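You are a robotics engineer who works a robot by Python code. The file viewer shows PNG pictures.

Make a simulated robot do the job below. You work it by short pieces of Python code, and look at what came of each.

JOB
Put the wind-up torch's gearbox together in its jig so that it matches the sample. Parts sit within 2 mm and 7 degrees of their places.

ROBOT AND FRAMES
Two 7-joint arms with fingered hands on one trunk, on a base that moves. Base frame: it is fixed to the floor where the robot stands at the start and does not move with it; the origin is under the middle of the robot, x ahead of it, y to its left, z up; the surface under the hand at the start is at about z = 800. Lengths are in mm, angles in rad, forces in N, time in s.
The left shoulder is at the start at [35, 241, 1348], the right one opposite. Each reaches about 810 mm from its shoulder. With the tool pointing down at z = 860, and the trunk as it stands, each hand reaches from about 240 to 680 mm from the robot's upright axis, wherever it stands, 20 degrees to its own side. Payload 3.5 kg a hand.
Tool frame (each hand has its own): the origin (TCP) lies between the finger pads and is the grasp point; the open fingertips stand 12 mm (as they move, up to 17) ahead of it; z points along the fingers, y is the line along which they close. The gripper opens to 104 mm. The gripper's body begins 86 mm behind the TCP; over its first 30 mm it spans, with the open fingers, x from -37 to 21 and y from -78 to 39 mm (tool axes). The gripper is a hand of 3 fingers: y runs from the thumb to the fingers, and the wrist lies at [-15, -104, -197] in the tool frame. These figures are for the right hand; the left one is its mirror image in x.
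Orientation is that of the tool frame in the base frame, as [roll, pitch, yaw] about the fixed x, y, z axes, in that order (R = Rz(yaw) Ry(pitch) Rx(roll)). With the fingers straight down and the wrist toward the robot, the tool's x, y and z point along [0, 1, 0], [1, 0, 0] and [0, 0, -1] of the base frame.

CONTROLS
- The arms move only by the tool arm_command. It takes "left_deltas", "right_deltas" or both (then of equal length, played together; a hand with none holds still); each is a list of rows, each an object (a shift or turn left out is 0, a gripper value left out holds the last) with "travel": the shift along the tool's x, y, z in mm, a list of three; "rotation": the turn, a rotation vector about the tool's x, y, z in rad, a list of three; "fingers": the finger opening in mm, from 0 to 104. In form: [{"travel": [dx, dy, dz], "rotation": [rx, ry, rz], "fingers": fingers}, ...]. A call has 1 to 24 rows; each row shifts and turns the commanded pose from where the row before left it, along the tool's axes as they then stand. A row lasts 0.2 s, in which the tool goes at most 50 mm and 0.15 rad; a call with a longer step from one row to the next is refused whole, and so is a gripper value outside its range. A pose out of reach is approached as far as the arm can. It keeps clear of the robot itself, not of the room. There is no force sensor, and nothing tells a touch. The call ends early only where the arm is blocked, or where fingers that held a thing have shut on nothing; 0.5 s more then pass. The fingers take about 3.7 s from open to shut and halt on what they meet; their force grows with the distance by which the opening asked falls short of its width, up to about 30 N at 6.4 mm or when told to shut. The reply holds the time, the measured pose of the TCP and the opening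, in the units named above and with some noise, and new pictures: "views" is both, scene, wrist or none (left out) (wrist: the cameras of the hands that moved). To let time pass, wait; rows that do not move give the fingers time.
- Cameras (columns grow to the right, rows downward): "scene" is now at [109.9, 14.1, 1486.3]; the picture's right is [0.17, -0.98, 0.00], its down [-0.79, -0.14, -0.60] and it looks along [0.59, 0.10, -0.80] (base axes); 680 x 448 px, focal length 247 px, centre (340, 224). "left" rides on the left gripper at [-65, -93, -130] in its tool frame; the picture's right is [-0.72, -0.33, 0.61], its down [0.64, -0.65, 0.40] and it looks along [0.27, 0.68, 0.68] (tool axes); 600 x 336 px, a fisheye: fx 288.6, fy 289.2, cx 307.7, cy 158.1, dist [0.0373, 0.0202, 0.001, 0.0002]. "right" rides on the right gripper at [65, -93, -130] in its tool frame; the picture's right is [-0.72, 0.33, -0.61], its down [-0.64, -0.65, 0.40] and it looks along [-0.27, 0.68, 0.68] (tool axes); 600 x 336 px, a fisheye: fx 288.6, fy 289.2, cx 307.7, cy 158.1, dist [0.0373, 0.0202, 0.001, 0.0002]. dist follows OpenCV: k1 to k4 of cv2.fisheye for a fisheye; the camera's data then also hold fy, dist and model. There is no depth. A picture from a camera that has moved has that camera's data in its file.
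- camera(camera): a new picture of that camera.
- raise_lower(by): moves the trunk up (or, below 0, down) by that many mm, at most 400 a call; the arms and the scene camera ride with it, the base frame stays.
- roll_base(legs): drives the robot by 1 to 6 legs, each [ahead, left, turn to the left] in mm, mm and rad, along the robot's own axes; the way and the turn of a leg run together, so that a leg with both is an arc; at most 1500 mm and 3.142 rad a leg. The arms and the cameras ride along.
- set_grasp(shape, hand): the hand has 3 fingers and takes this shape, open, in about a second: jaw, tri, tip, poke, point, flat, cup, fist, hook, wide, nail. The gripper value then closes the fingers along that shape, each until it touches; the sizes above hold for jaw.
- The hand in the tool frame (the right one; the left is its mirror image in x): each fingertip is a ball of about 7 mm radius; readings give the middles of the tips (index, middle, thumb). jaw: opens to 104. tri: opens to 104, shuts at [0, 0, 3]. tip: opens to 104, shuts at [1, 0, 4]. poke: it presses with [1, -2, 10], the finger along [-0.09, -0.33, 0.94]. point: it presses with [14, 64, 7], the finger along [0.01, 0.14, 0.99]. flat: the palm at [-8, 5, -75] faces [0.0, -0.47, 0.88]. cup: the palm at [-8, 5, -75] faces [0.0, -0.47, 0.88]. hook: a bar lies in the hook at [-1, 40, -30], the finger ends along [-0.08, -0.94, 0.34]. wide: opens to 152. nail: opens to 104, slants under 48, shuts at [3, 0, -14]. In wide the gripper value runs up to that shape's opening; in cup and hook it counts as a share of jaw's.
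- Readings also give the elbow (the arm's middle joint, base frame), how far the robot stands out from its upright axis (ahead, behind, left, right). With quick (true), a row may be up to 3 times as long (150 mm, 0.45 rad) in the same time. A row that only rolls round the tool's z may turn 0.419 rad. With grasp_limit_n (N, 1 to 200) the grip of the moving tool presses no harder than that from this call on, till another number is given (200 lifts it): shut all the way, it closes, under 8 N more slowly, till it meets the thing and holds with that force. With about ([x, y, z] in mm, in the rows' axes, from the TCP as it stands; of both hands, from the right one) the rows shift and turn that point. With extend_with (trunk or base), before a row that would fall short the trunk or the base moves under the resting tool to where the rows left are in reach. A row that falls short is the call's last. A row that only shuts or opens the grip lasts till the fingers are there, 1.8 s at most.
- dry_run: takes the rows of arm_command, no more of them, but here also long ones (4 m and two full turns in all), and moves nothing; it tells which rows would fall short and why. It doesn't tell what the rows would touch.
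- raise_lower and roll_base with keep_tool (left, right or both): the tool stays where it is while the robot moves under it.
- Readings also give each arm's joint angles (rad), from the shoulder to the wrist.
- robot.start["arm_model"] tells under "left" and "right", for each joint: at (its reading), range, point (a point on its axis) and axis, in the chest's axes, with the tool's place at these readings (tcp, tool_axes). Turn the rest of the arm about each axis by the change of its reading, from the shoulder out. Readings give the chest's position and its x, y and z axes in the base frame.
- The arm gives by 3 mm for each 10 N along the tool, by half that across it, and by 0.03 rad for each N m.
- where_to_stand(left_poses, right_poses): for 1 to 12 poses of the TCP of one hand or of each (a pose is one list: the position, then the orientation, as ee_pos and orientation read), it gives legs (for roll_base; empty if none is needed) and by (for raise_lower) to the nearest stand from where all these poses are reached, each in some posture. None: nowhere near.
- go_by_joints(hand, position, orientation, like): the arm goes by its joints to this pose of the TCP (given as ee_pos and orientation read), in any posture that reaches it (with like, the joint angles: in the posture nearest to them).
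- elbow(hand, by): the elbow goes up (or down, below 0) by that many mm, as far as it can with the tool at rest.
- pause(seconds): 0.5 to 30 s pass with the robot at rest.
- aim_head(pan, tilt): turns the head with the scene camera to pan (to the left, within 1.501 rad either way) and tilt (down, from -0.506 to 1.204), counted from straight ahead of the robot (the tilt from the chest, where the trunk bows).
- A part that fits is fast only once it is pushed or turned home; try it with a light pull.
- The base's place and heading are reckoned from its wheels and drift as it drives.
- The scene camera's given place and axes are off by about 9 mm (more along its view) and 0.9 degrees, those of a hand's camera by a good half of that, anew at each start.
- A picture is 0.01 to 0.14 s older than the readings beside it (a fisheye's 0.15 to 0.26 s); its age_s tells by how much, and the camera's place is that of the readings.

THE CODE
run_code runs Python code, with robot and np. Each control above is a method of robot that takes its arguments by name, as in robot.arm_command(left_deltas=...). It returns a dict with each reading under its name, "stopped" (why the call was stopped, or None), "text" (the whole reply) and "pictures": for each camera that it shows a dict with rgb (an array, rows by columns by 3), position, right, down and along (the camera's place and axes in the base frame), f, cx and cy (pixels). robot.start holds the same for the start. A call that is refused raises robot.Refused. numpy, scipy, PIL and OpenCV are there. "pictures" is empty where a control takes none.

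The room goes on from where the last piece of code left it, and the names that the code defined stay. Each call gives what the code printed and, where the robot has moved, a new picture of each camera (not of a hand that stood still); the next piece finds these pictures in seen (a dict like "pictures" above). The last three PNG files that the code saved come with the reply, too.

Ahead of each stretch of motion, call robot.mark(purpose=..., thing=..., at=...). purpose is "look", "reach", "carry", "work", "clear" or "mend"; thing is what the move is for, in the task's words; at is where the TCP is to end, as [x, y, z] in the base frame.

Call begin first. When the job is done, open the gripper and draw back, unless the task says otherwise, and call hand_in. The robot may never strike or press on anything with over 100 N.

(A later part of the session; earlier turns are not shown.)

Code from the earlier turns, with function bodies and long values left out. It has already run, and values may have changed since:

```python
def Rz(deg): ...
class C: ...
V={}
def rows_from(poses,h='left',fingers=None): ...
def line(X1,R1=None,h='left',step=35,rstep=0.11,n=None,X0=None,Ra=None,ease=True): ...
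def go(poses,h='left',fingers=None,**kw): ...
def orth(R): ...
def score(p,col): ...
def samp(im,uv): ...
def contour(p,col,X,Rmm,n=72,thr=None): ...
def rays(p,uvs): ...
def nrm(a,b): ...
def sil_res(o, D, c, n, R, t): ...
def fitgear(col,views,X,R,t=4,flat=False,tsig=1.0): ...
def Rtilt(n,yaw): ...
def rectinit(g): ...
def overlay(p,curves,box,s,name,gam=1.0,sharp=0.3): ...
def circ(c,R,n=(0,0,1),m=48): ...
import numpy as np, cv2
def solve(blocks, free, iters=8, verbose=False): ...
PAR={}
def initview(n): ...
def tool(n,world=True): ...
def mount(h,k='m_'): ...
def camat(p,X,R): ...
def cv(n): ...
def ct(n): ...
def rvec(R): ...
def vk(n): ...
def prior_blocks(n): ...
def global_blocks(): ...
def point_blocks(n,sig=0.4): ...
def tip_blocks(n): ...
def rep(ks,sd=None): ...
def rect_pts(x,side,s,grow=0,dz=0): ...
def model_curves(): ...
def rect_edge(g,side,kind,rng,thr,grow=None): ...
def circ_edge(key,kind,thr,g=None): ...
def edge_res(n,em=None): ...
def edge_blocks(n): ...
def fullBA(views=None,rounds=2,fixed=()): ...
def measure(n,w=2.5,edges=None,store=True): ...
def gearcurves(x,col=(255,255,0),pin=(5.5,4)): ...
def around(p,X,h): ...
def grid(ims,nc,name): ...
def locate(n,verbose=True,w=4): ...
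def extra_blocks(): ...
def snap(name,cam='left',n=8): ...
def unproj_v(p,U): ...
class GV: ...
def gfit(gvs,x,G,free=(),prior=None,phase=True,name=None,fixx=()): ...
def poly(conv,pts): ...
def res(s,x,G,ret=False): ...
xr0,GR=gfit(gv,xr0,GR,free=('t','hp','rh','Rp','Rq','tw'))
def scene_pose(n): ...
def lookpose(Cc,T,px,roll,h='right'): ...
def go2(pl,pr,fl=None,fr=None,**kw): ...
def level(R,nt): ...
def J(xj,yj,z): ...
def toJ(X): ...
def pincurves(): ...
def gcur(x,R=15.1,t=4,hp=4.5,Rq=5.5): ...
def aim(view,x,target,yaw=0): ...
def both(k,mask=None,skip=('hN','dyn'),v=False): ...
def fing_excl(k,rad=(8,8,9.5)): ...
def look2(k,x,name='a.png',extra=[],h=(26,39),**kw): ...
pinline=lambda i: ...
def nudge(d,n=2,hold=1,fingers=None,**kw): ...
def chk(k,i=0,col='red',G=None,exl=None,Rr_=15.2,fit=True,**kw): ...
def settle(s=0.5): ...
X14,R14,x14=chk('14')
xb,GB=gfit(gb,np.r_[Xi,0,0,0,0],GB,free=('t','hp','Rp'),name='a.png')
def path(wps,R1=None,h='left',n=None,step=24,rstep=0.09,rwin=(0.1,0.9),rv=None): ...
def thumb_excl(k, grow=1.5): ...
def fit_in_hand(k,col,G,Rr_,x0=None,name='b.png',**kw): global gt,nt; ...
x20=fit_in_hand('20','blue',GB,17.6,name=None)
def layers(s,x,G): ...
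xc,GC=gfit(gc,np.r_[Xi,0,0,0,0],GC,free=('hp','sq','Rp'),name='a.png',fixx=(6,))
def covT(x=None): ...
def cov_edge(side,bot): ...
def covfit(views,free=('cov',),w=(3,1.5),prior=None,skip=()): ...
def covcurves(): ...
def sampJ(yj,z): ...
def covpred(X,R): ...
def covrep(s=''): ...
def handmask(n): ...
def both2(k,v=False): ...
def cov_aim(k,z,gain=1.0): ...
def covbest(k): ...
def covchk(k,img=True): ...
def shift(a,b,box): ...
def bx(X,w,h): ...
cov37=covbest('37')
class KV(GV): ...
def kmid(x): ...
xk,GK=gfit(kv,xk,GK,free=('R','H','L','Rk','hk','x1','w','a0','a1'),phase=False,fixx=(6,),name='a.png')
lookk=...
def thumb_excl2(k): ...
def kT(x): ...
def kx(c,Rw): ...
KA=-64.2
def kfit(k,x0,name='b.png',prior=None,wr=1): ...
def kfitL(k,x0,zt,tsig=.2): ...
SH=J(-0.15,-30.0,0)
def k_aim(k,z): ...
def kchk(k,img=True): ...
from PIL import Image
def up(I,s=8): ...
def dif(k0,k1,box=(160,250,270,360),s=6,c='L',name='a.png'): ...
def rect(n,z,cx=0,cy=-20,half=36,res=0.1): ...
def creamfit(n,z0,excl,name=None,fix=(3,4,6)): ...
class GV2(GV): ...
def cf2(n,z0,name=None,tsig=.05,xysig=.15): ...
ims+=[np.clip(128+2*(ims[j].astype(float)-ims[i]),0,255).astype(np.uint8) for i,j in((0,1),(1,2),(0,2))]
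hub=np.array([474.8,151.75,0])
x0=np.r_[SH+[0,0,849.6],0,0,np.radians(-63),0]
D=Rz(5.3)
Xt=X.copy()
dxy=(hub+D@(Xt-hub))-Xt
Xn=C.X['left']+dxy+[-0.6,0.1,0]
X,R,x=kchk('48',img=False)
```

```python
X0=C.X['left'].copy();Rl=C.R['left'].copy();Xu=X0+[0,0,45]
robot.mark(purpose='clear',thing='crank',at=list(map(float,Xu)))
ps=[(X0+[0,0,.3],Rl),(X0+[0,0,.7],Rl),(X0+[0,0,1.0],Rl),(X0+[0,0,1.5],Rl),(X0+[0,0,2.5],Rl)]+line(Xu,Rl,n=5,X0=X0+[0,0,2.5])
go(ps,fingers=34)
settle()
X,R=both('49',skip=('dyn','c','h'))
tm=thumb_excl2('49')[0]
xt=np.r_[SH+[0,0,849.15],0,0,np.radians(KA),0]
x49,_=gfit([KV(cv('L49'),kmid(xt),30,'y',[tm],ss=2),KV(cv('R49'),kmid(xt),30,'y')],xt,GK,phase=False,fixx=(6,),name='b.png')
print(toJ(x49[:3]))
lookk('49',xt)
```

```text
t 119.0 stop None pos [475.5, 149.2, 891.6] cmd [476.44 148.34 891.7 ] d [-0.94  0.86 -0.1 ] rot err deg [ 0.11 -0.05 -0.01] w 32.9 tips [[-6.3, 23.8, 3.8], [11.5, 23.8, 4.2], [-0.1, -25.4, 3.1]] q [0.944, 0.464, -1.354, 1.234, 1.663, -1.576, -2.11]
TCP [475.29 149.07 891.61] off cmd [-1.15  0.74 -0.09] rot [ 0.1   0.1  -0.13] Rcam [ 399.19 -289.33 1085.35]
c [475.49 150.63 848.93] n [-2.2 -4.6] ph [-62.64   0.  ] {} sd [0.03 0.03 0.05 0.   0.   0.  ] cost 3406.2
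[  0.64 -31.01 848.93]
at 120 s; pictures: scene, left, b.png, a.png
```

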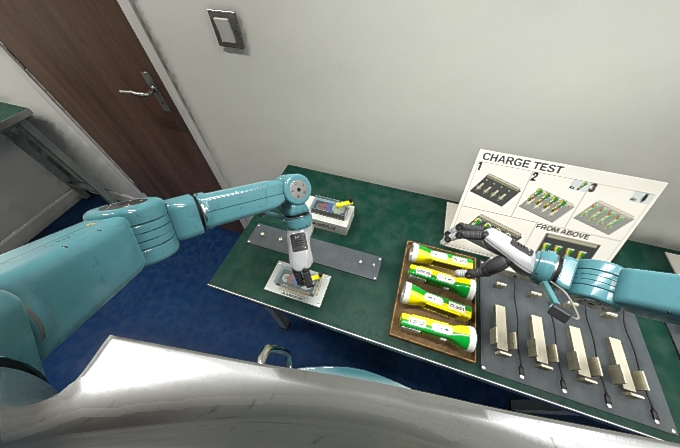

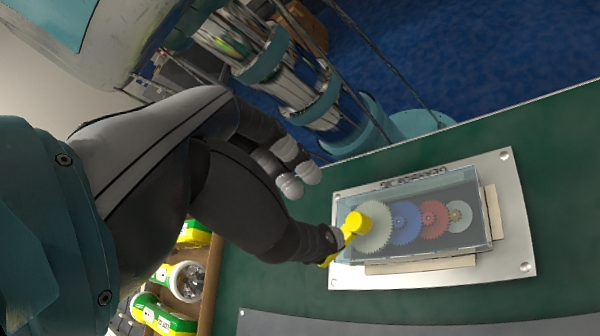

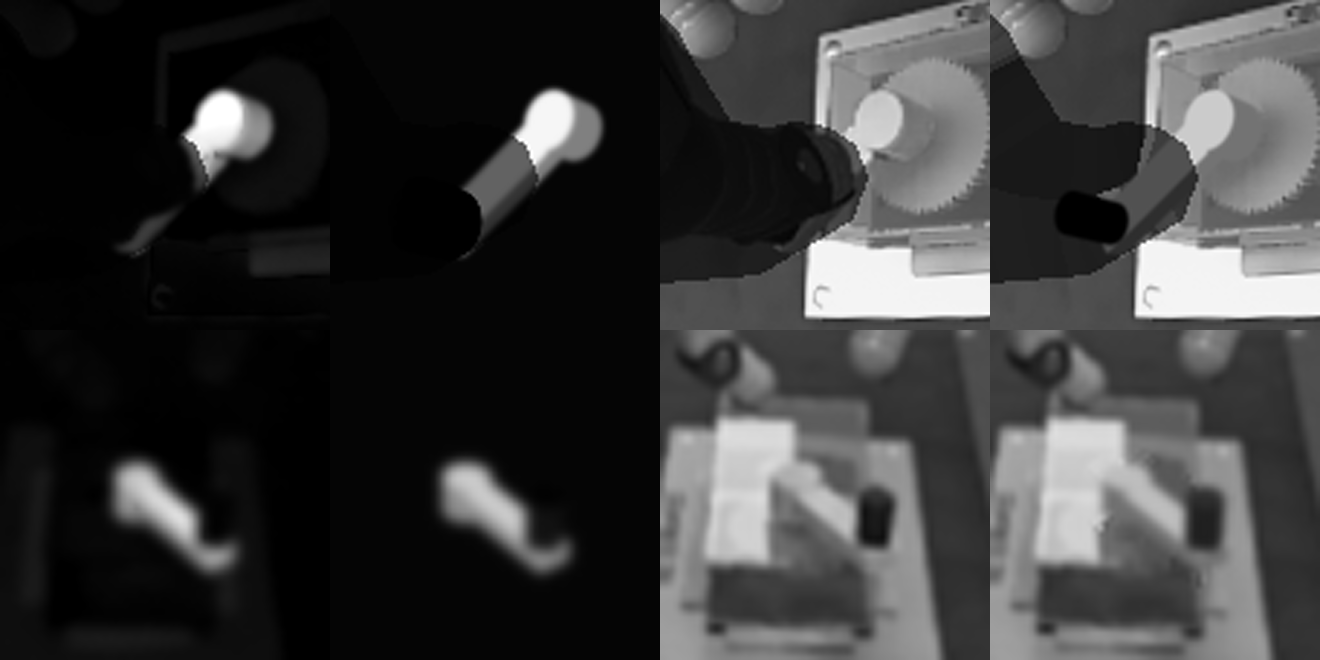

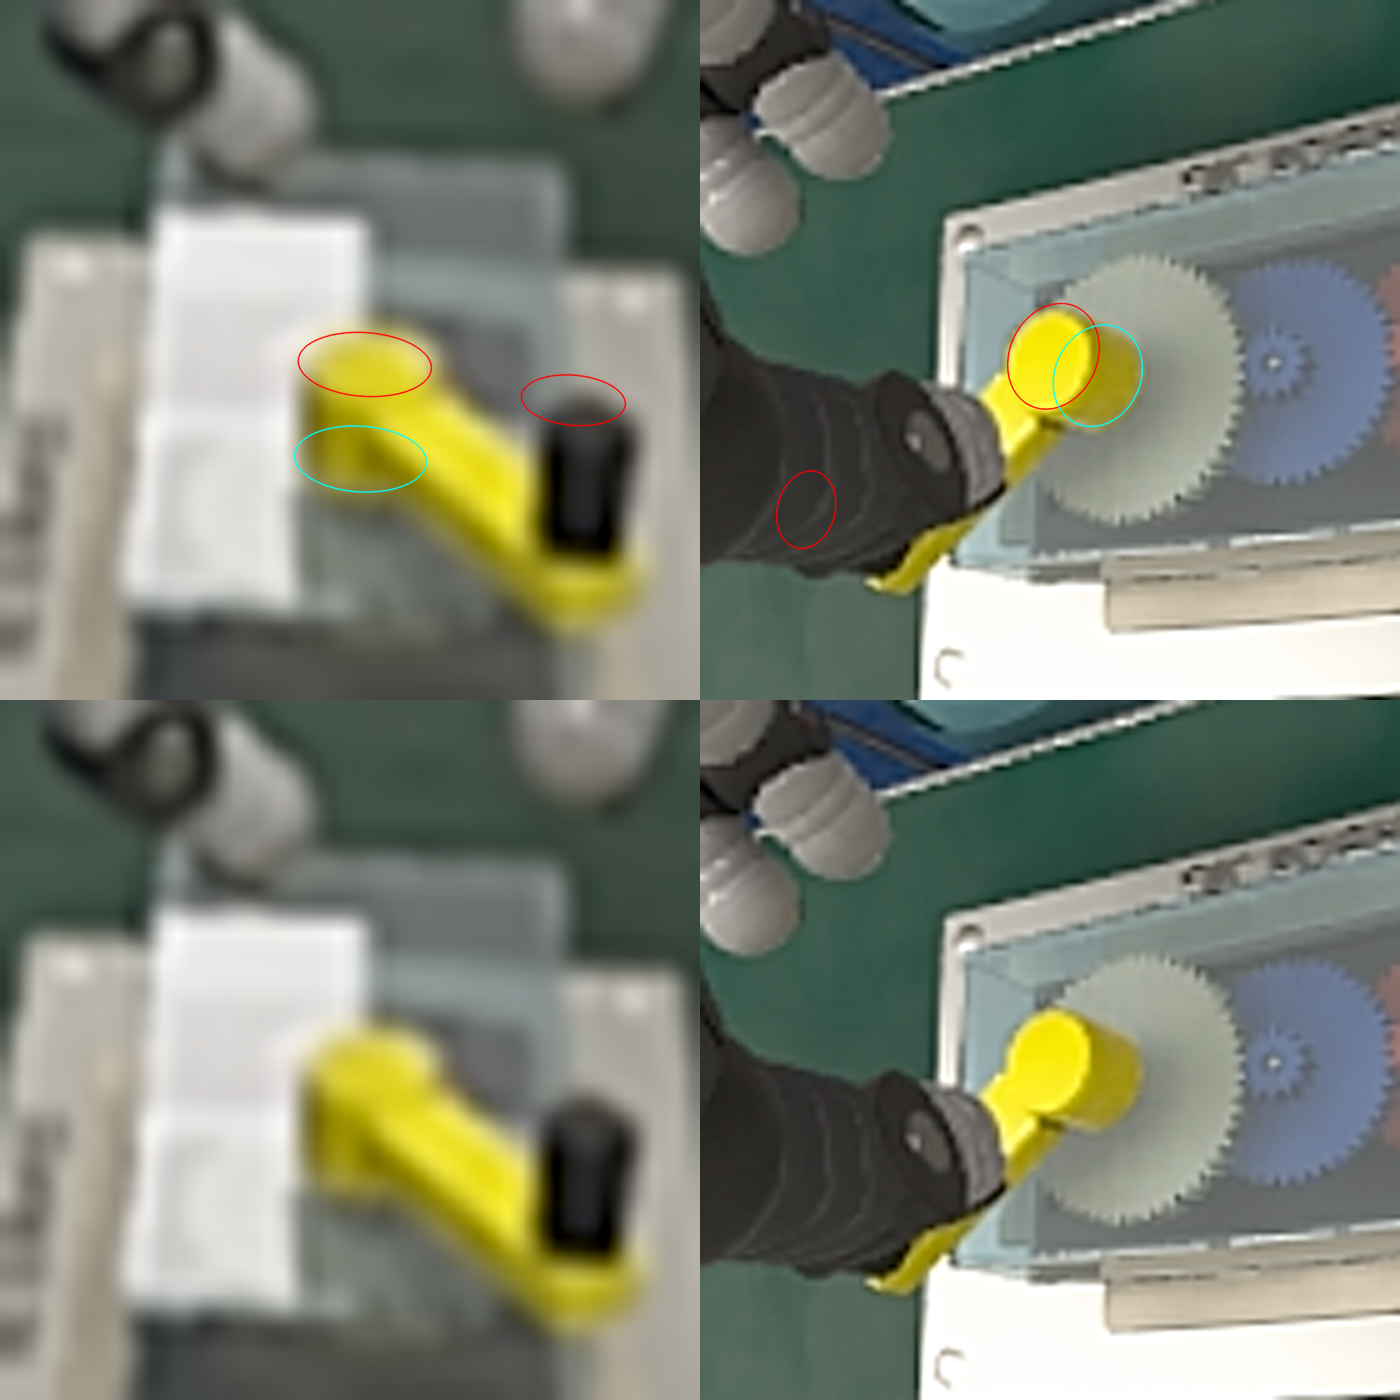

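```python
p=cv('L49')
Image.fromarray(up(p['rgbf'][185:285,295:405],10)).save('a.png')
```

```text
at 120 s; pictures: a.png
```

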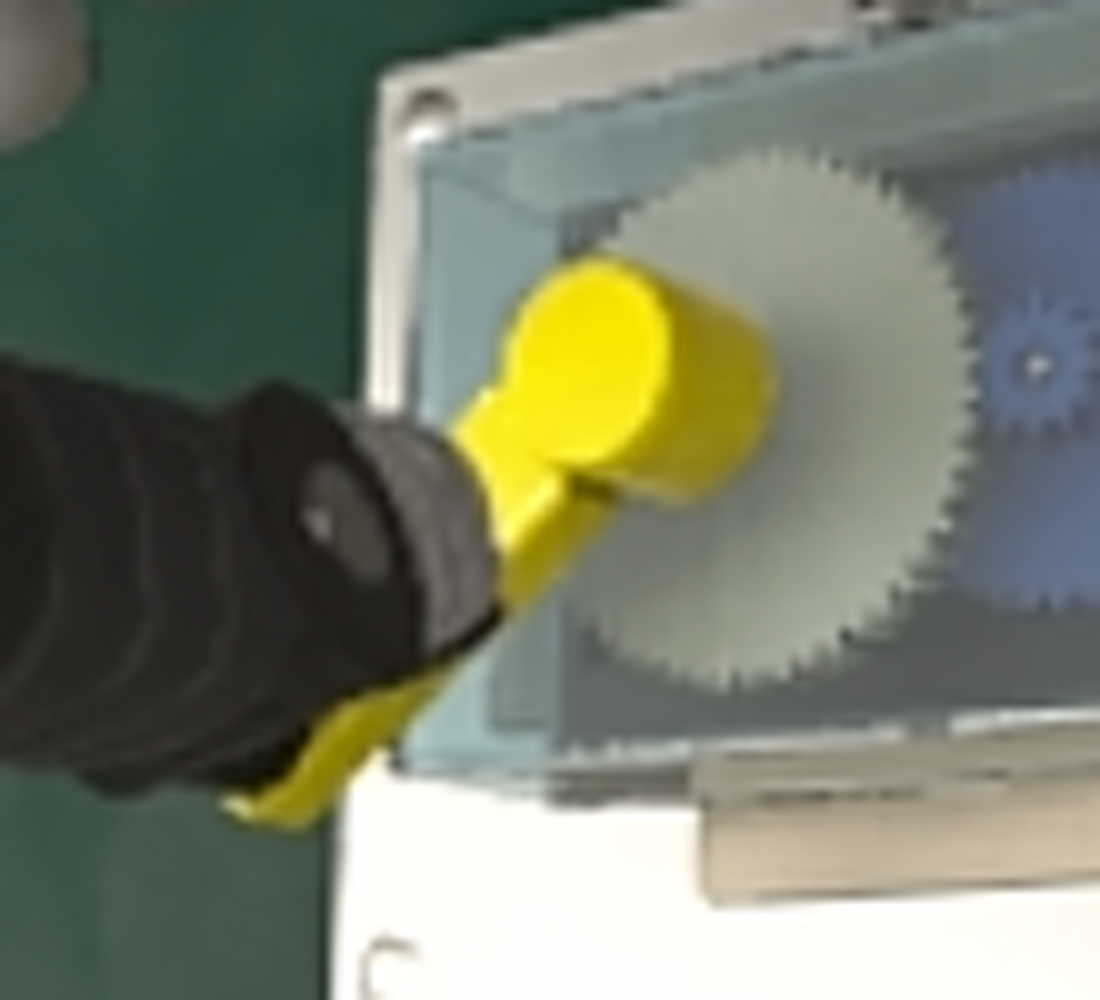

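```python
f=lambda L:np.array(L)/10+[295-.5,185-.5]
thm=f([(-900,200),(0,340),(220,390),(270,368),(350,390),(430,412),(490,470),(512,560),(512,615),(450,675),(340,715),(290,770),(230,795),(100,815),(-900,900)])
xa,_=gfit([KV(cv('L49'),kmid(xt),30,'y',[thm],ss=3),KV(cv('R49'),kmid(xt),30,'y')],xt,GK,phase=False,fixx=(6,),name='b.png'); print('both',toJ(xa[:3]))
xb,_=gfit([KV(cv('L49'),kmid(xt),30,'y',[thm],ss=3),KV(cv('R49'),kmid(xt),30,'y',wt=3)],xt,GK,phase=False,fixx=(6,)); print('both wR',toJ(xb[:3]))
# gear+crank as one rigid body pivoting on the post
pr=lambda y:np.repeat((y[:2]-22*y[3:5]-SH[:2])/.2,25)
xc_,_=gfit([KV(cv('L49'),kmid(xt),30,'y',[thm],ss=3),KV(cv('R49'),kmid(xt),30,'y',wt=2)],xt,GK,phase=False,fixx=(6,),prior=pr); print('pivot',toJ(xc_[:3]))
km=f([(-900,200),(500,200),(600,235),(700,262),(780,320),(800,400),(760,490),(690,525),(630,525),(560,610),(400,800),(-900,900)])
x0c=np.r_[SH+[0,0.1,828.5],0,0,0.06,0]
for cls in (GV2,GV):
    g=[cls(cv('L49'),x0c[:3],24,'cream',[km],ss=3)]
    prc=lambda y:np.repeat((y[:2]-x0c[:2])/.15,9)
    xg_,_=gfit(g,x0c,GC,fixx=(6,),prior=prc); xg_,_=gfit(g,xg_,GC,fixx=(6,),prior=prc,phase=False,name='a.png' if cls is GV2 else None)
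```

```text
c [475.55 150.73 849.  ] n [-1.2 -4.5] ph [-62.94   0.  ] {} sd [0.03 0.03 0.05 0.   0.   0.  ] cost 3784.7
both [  0.68 -30.9  849.  ]
c [475.55 150.7  848.93] n [-0.5 -3.8] ph [-62.62   0.  ] {} sd [0.02 0.02 0.03 0.   0.   0.  ] cost 7686.9
both wR [  0.69 -30.94 848.93]
c [475.59 150.74 848.89] n [ 0.9 -3.1] ph [-62.62   0.  ] {} sd [0.02 0.03 0.03 0.   0.   0.  ] cost 5677.0
pivot [  0.72 -30.89 848.89]
c [474.23 150.99 827.  ] n [ 2.9 -5.6] ph [0.41 0.  ] {} sd [0.05 0.06 0.12 0.   0.   0.  ] cost 1797.1
c [474.23 150.99 827.  ] n [ 2.9 -5.6] ph [0.41 0.  ] {} sd [0.05 0.06 0.12 0.   0.   0.  ] cost 1797.8
c [474.8  151.92 828.33] n [ 3.1 -5.9] ph [0.29 0.  ] {} sd [0.04 0.05 0.12 0.01 0.01 0.  ] cost 6392.4
c [474.8  151.92 828.33] n [ 3.  -5.9] ph [0.29 0.  ] {} sd [0.04 0.05 0.12 0.01 0.01 0.  ] cost 6392.4
at 120 s; pictures: b.png, a.png
```

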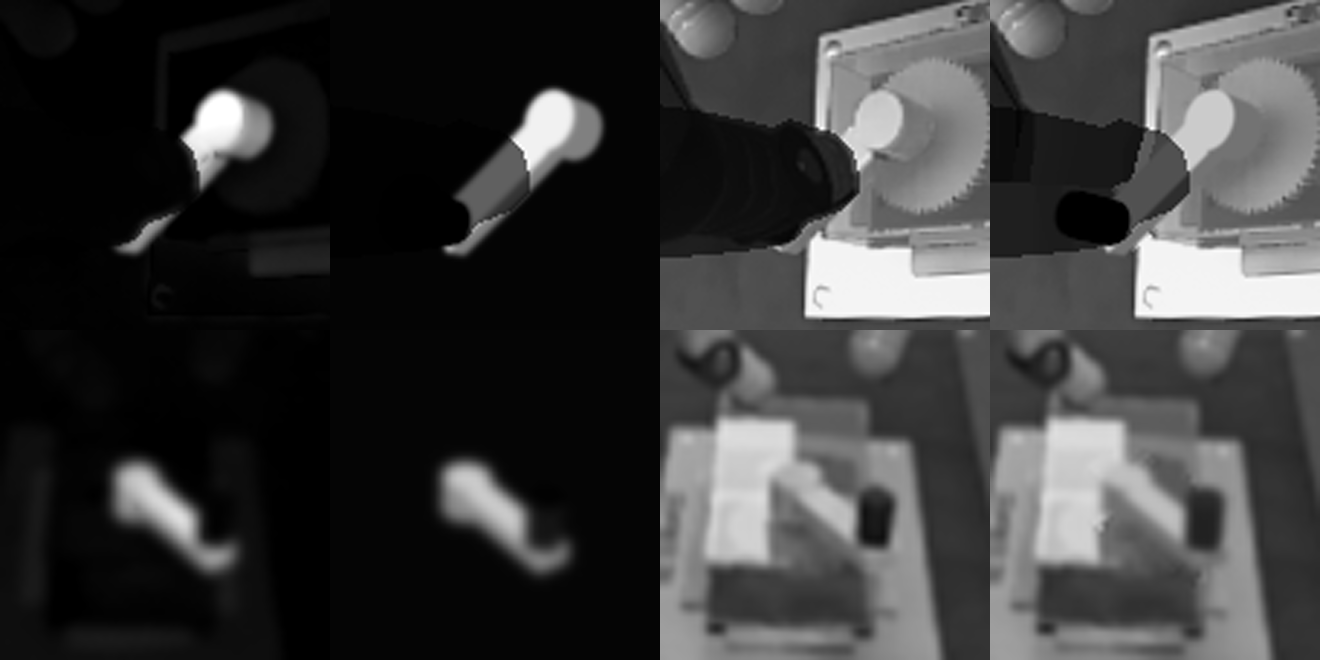

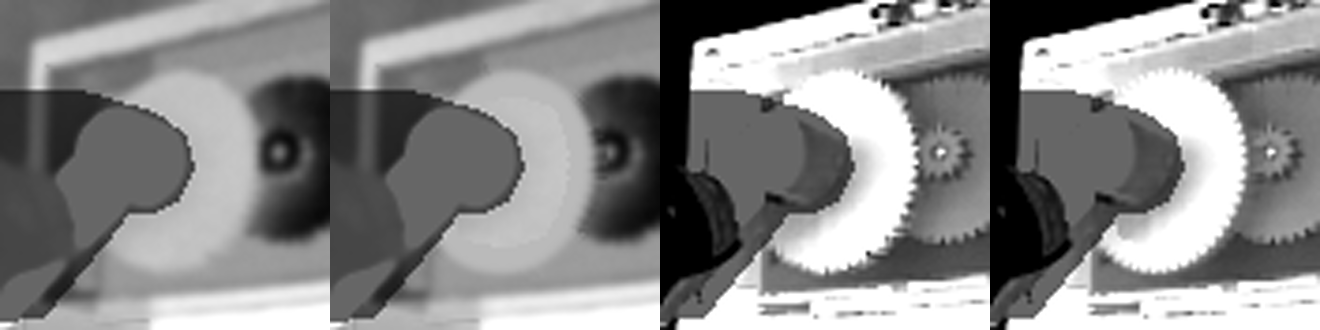

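```python
X0=C.X['left'].copy();Rl=C.R['left'].copy();Xe=X0+[-10,25,85];Re=Rz(25)@Rl
ps=line(Xe,Re,n=7)
print(robot.dry_run(left_deltas=rows_from(ps,'left',70))['text'][:400])
```

```text
every row is in reach
left fingertips at the last pose, as now bent (base frame): [[444.0, 161.0, 973.0], [456.0, 149.0, 974.0], [483.0, 192.0, 973.0]]
at 120 s; pictures: scene
```

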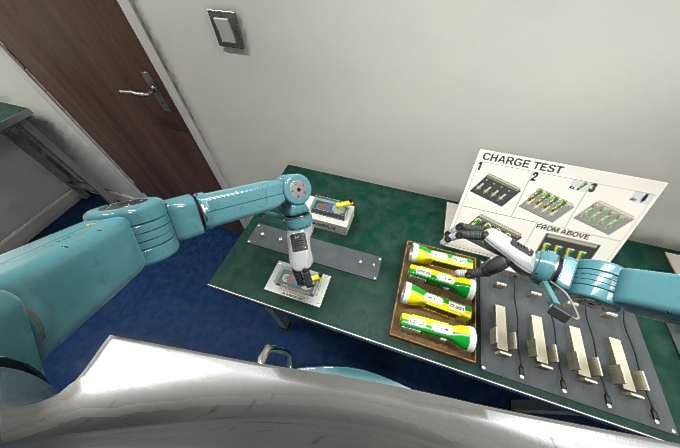

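```python
Xe=X0+[-10,10,90];Re=Rz(20)@Rl
robot.mark(purpose='clear',thing='gearbox',at=list(map(float,Xe)))
go(line(Xe,Re,n=7),fingers=70,grasp_limit_n=200)
settle()
X,R=both('50',skip=('dyn','c','h'))
x50,_=gfit([KV(cv('L50'),kmid(xt),30,'y',ss=3),KV(cv('R50'),kmid(xt),30,'y')],xa,GK,phase=False,fixx=(6,),name='b.png'); print(toJ(x50[:3]))
x50b,_=gfit([KV(cv('L50'),kmid(xt),30,'y',ss=3),KV(cv('L49'),kmid(xt),30,'y',[thm],ss=3),KV(cv('R50'),kmid(xt),30,'y',wt=2)],xa,GK,phase=False,fixx=(6,)); print(toJ(x50b[:3]))
dif('49','50',(165,235,100,165),8,'R','c.png')
snap('S50','scene',16)
pl=cv('L50');pr_=cv('R50');ps_=V['S50']
print(ps_.keys())
sc=robot.camera(camera='scene')['pictures']['scene']['rgb']
A=np.asarray(overlay(pl,[],around(pl,J(0,-10,825),85),700/170,None))[:700,:700]
B=cv2.resize(np.asarray(sc)[185:315,245:375],(700,700),interpolation=cv2.INTER_CUBIC)
Cc=up(pr_['rgbf'][155:240,98:298],7)
Image.fromarray(np.vstack([np.hstack([cv2.resize(A,(700,700)),B]),Cc])).save('a.png')
```

```text
t 121.3 stop None pos [466.0, 159.5, 982.0] cmd [466.44 158.34 981.7 ] d [-0.44  1.16  0.3 ] rot err deg [ 0.02 -0.33 -0.01] w 71.1 tips [[-5.9, 41.4, 3.9], [10.6, 41.0, 4.7], [-0.2, -43.0, 3.1]] q [0.951, 0.717, -1.201, 1.646, 1.763, -1.496, -1.649]
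TCP [465.61 158.55 981.3 ] off cmd [-0.83  0.22 -0.4 ] rot [-0.02 -0.19 -0.13] Rcam [ 399.01 -289.37 1085.15]
c [475.31 150.62 849.31] n [ 1.5 -3.4] ph [-62.37   0.  ] {} sd [0.03 0.03 0.05 0.   0.   0.  ] cost 3068.5
[  0.47 -31.05 849.31]
c [475.44 150.65 848.97] n [-0.3 -3.9] ph [-62.7   0. ] {} sd [0.02 0.02 0.03 0.   0.   0.  ] cost 7885.4
[  0.59 -31.   848.97]
dict_keys(['position', 'right', 'down', 'along', 'f', 'cx', 'cy', 'age_s', 'rgb', 'rgbf', 'r', 'cam'])
at 122 s; pictures: scene, left, b.png, c.png, a.png
```

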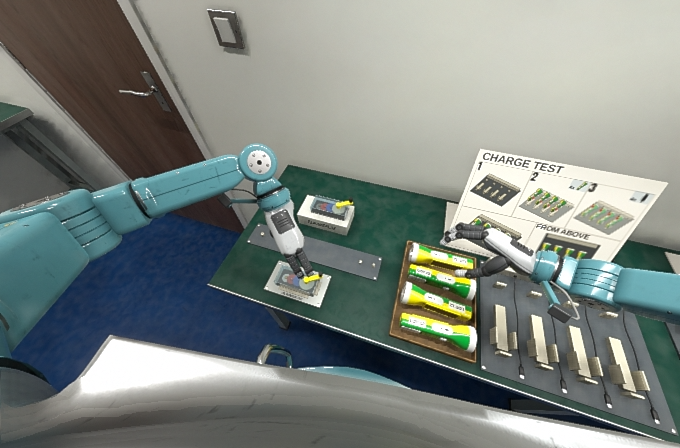

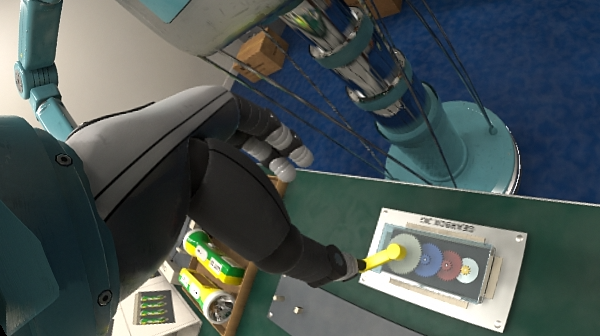

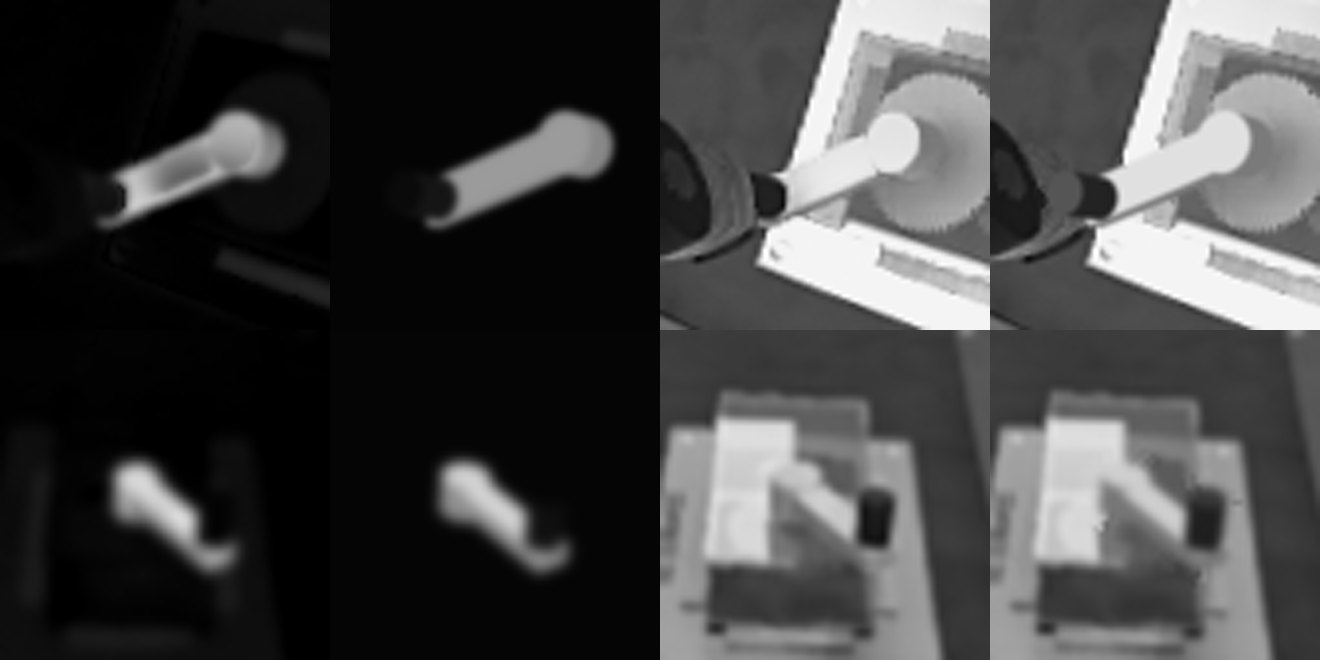

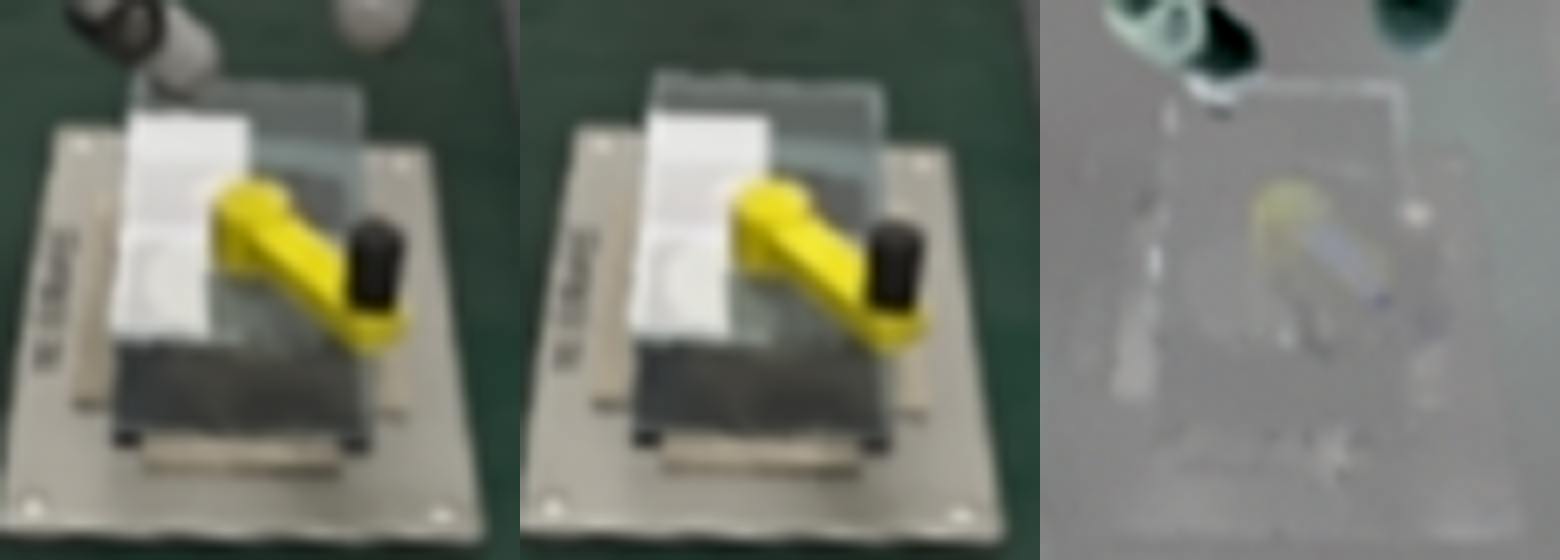

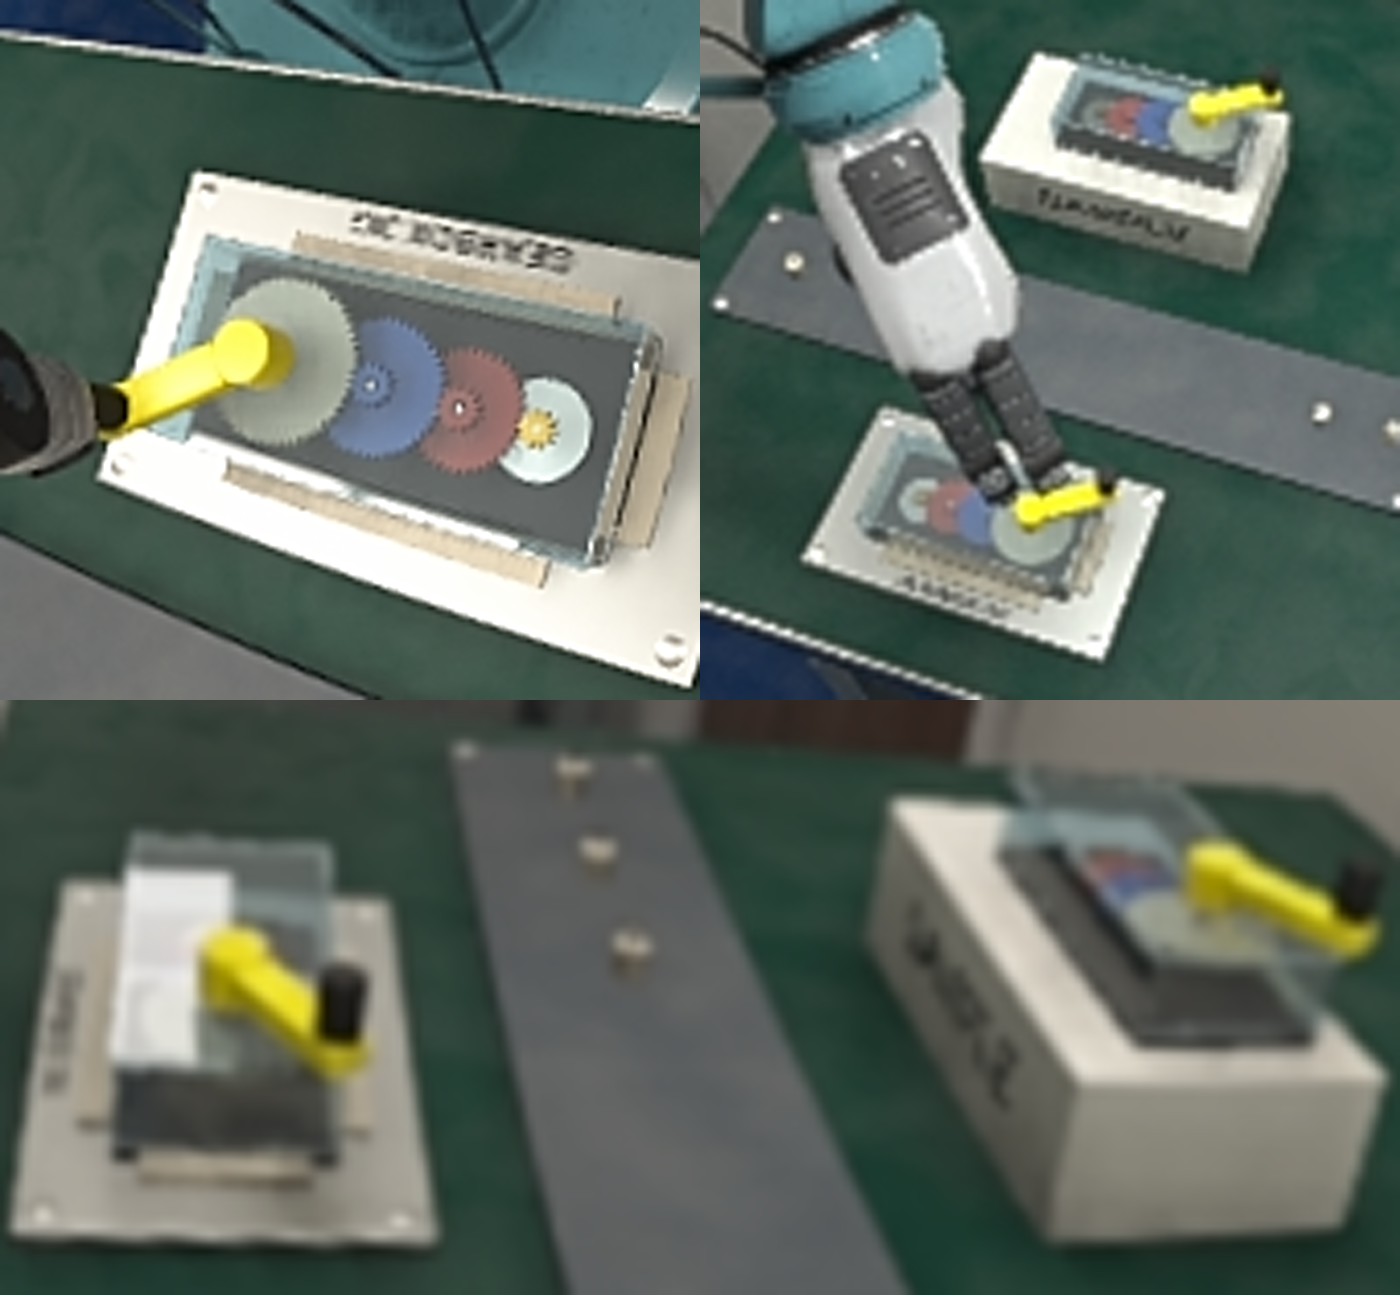

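```python
PAR['cov']=cov37.copy()
cu=covcurves()+[(circ(x14[:3],GR['Rp']+.8,np.array([0,0,1.])),(255,255,0)),(circ(x20[:3],GB['Rp']+.8,np.array([0,0,1.])),(0,255,255)),(circ(SH+[0,0,828.5],GC['Rp']+.8,np.array([0,0,1.])),(255,0,255))]
print(x14[:3],x20[:3])
ims=[overlay(p,cu,around(p,J(0,0,825),hh),750/(2*hh),None,.85,.5) for p,hh in ((cv('L49'),90),(cv('L50'),65))]
grid(ims,2,'a.png')
dif('37','50',(165,235,100,165),8,'R','b.png')
dif('39','50',(165,235,100,165),8,'R','c.png')
```

```text
[482.1  198.98 819.99] [479.35 177.3  824.24]
at 122 s; pictures: a.png, b.png, c.png
```

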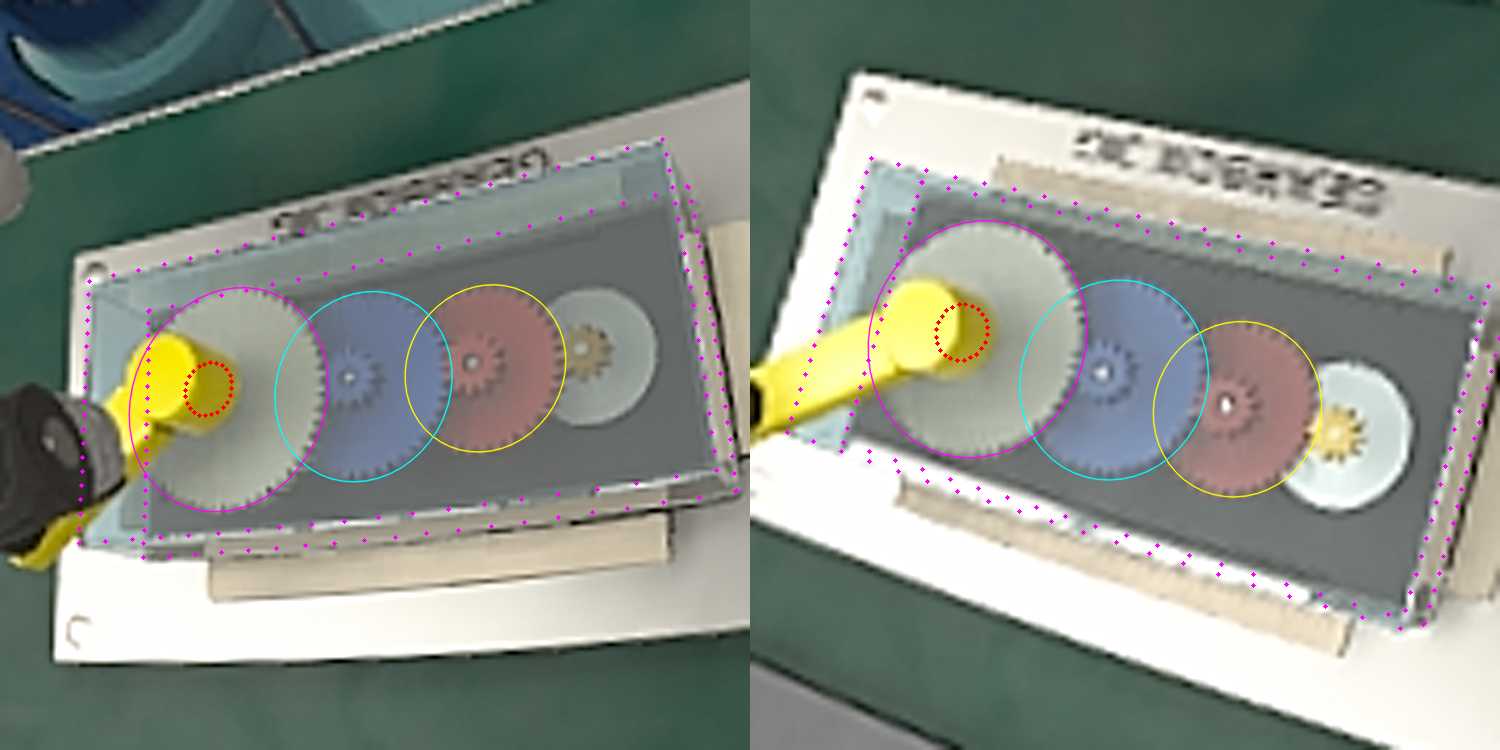

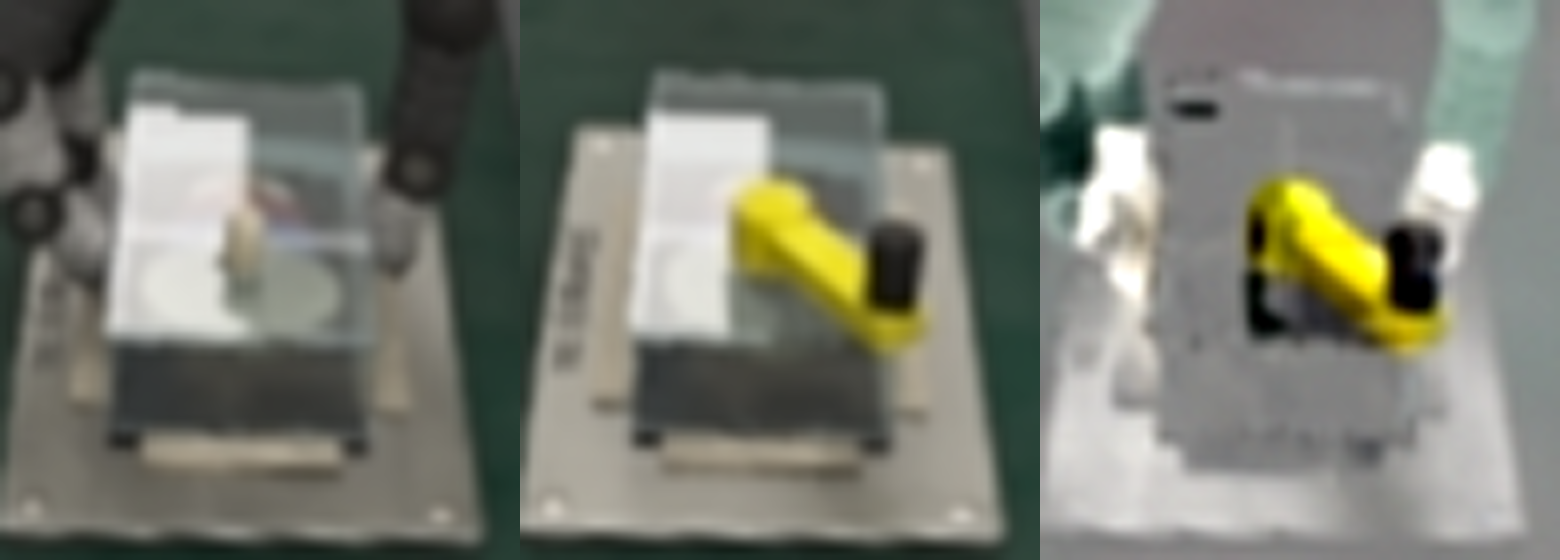

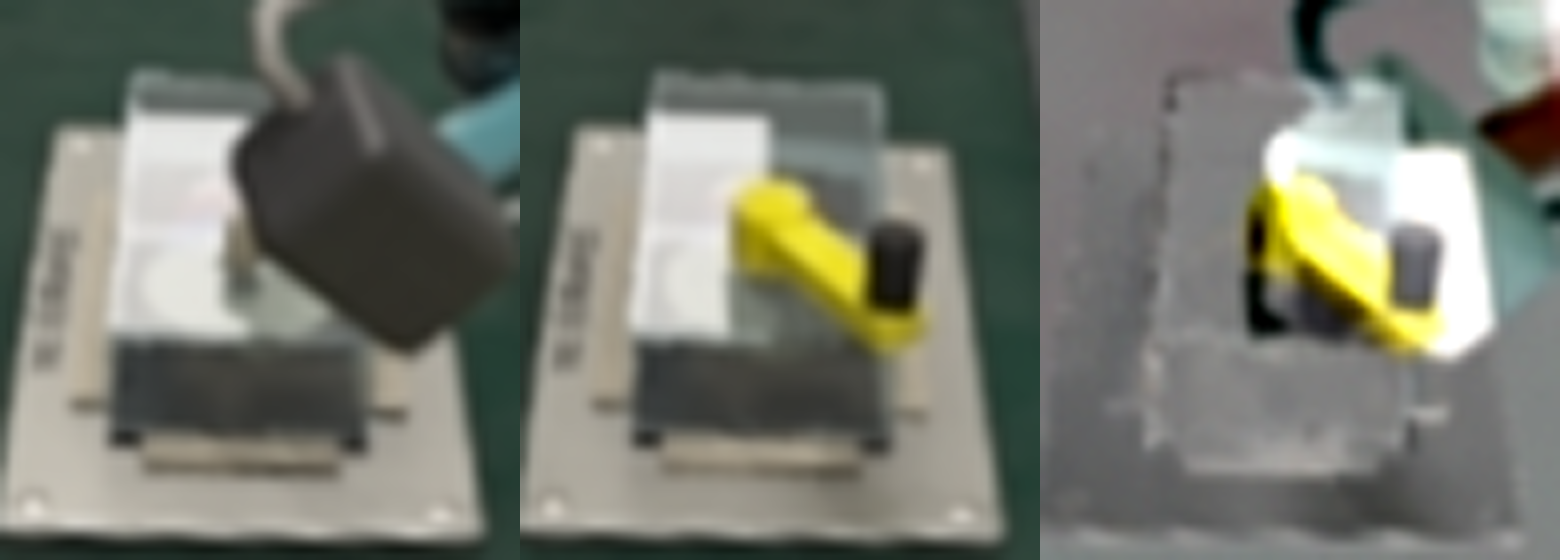

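Request:
hand_in()

```text
Handed in.
```

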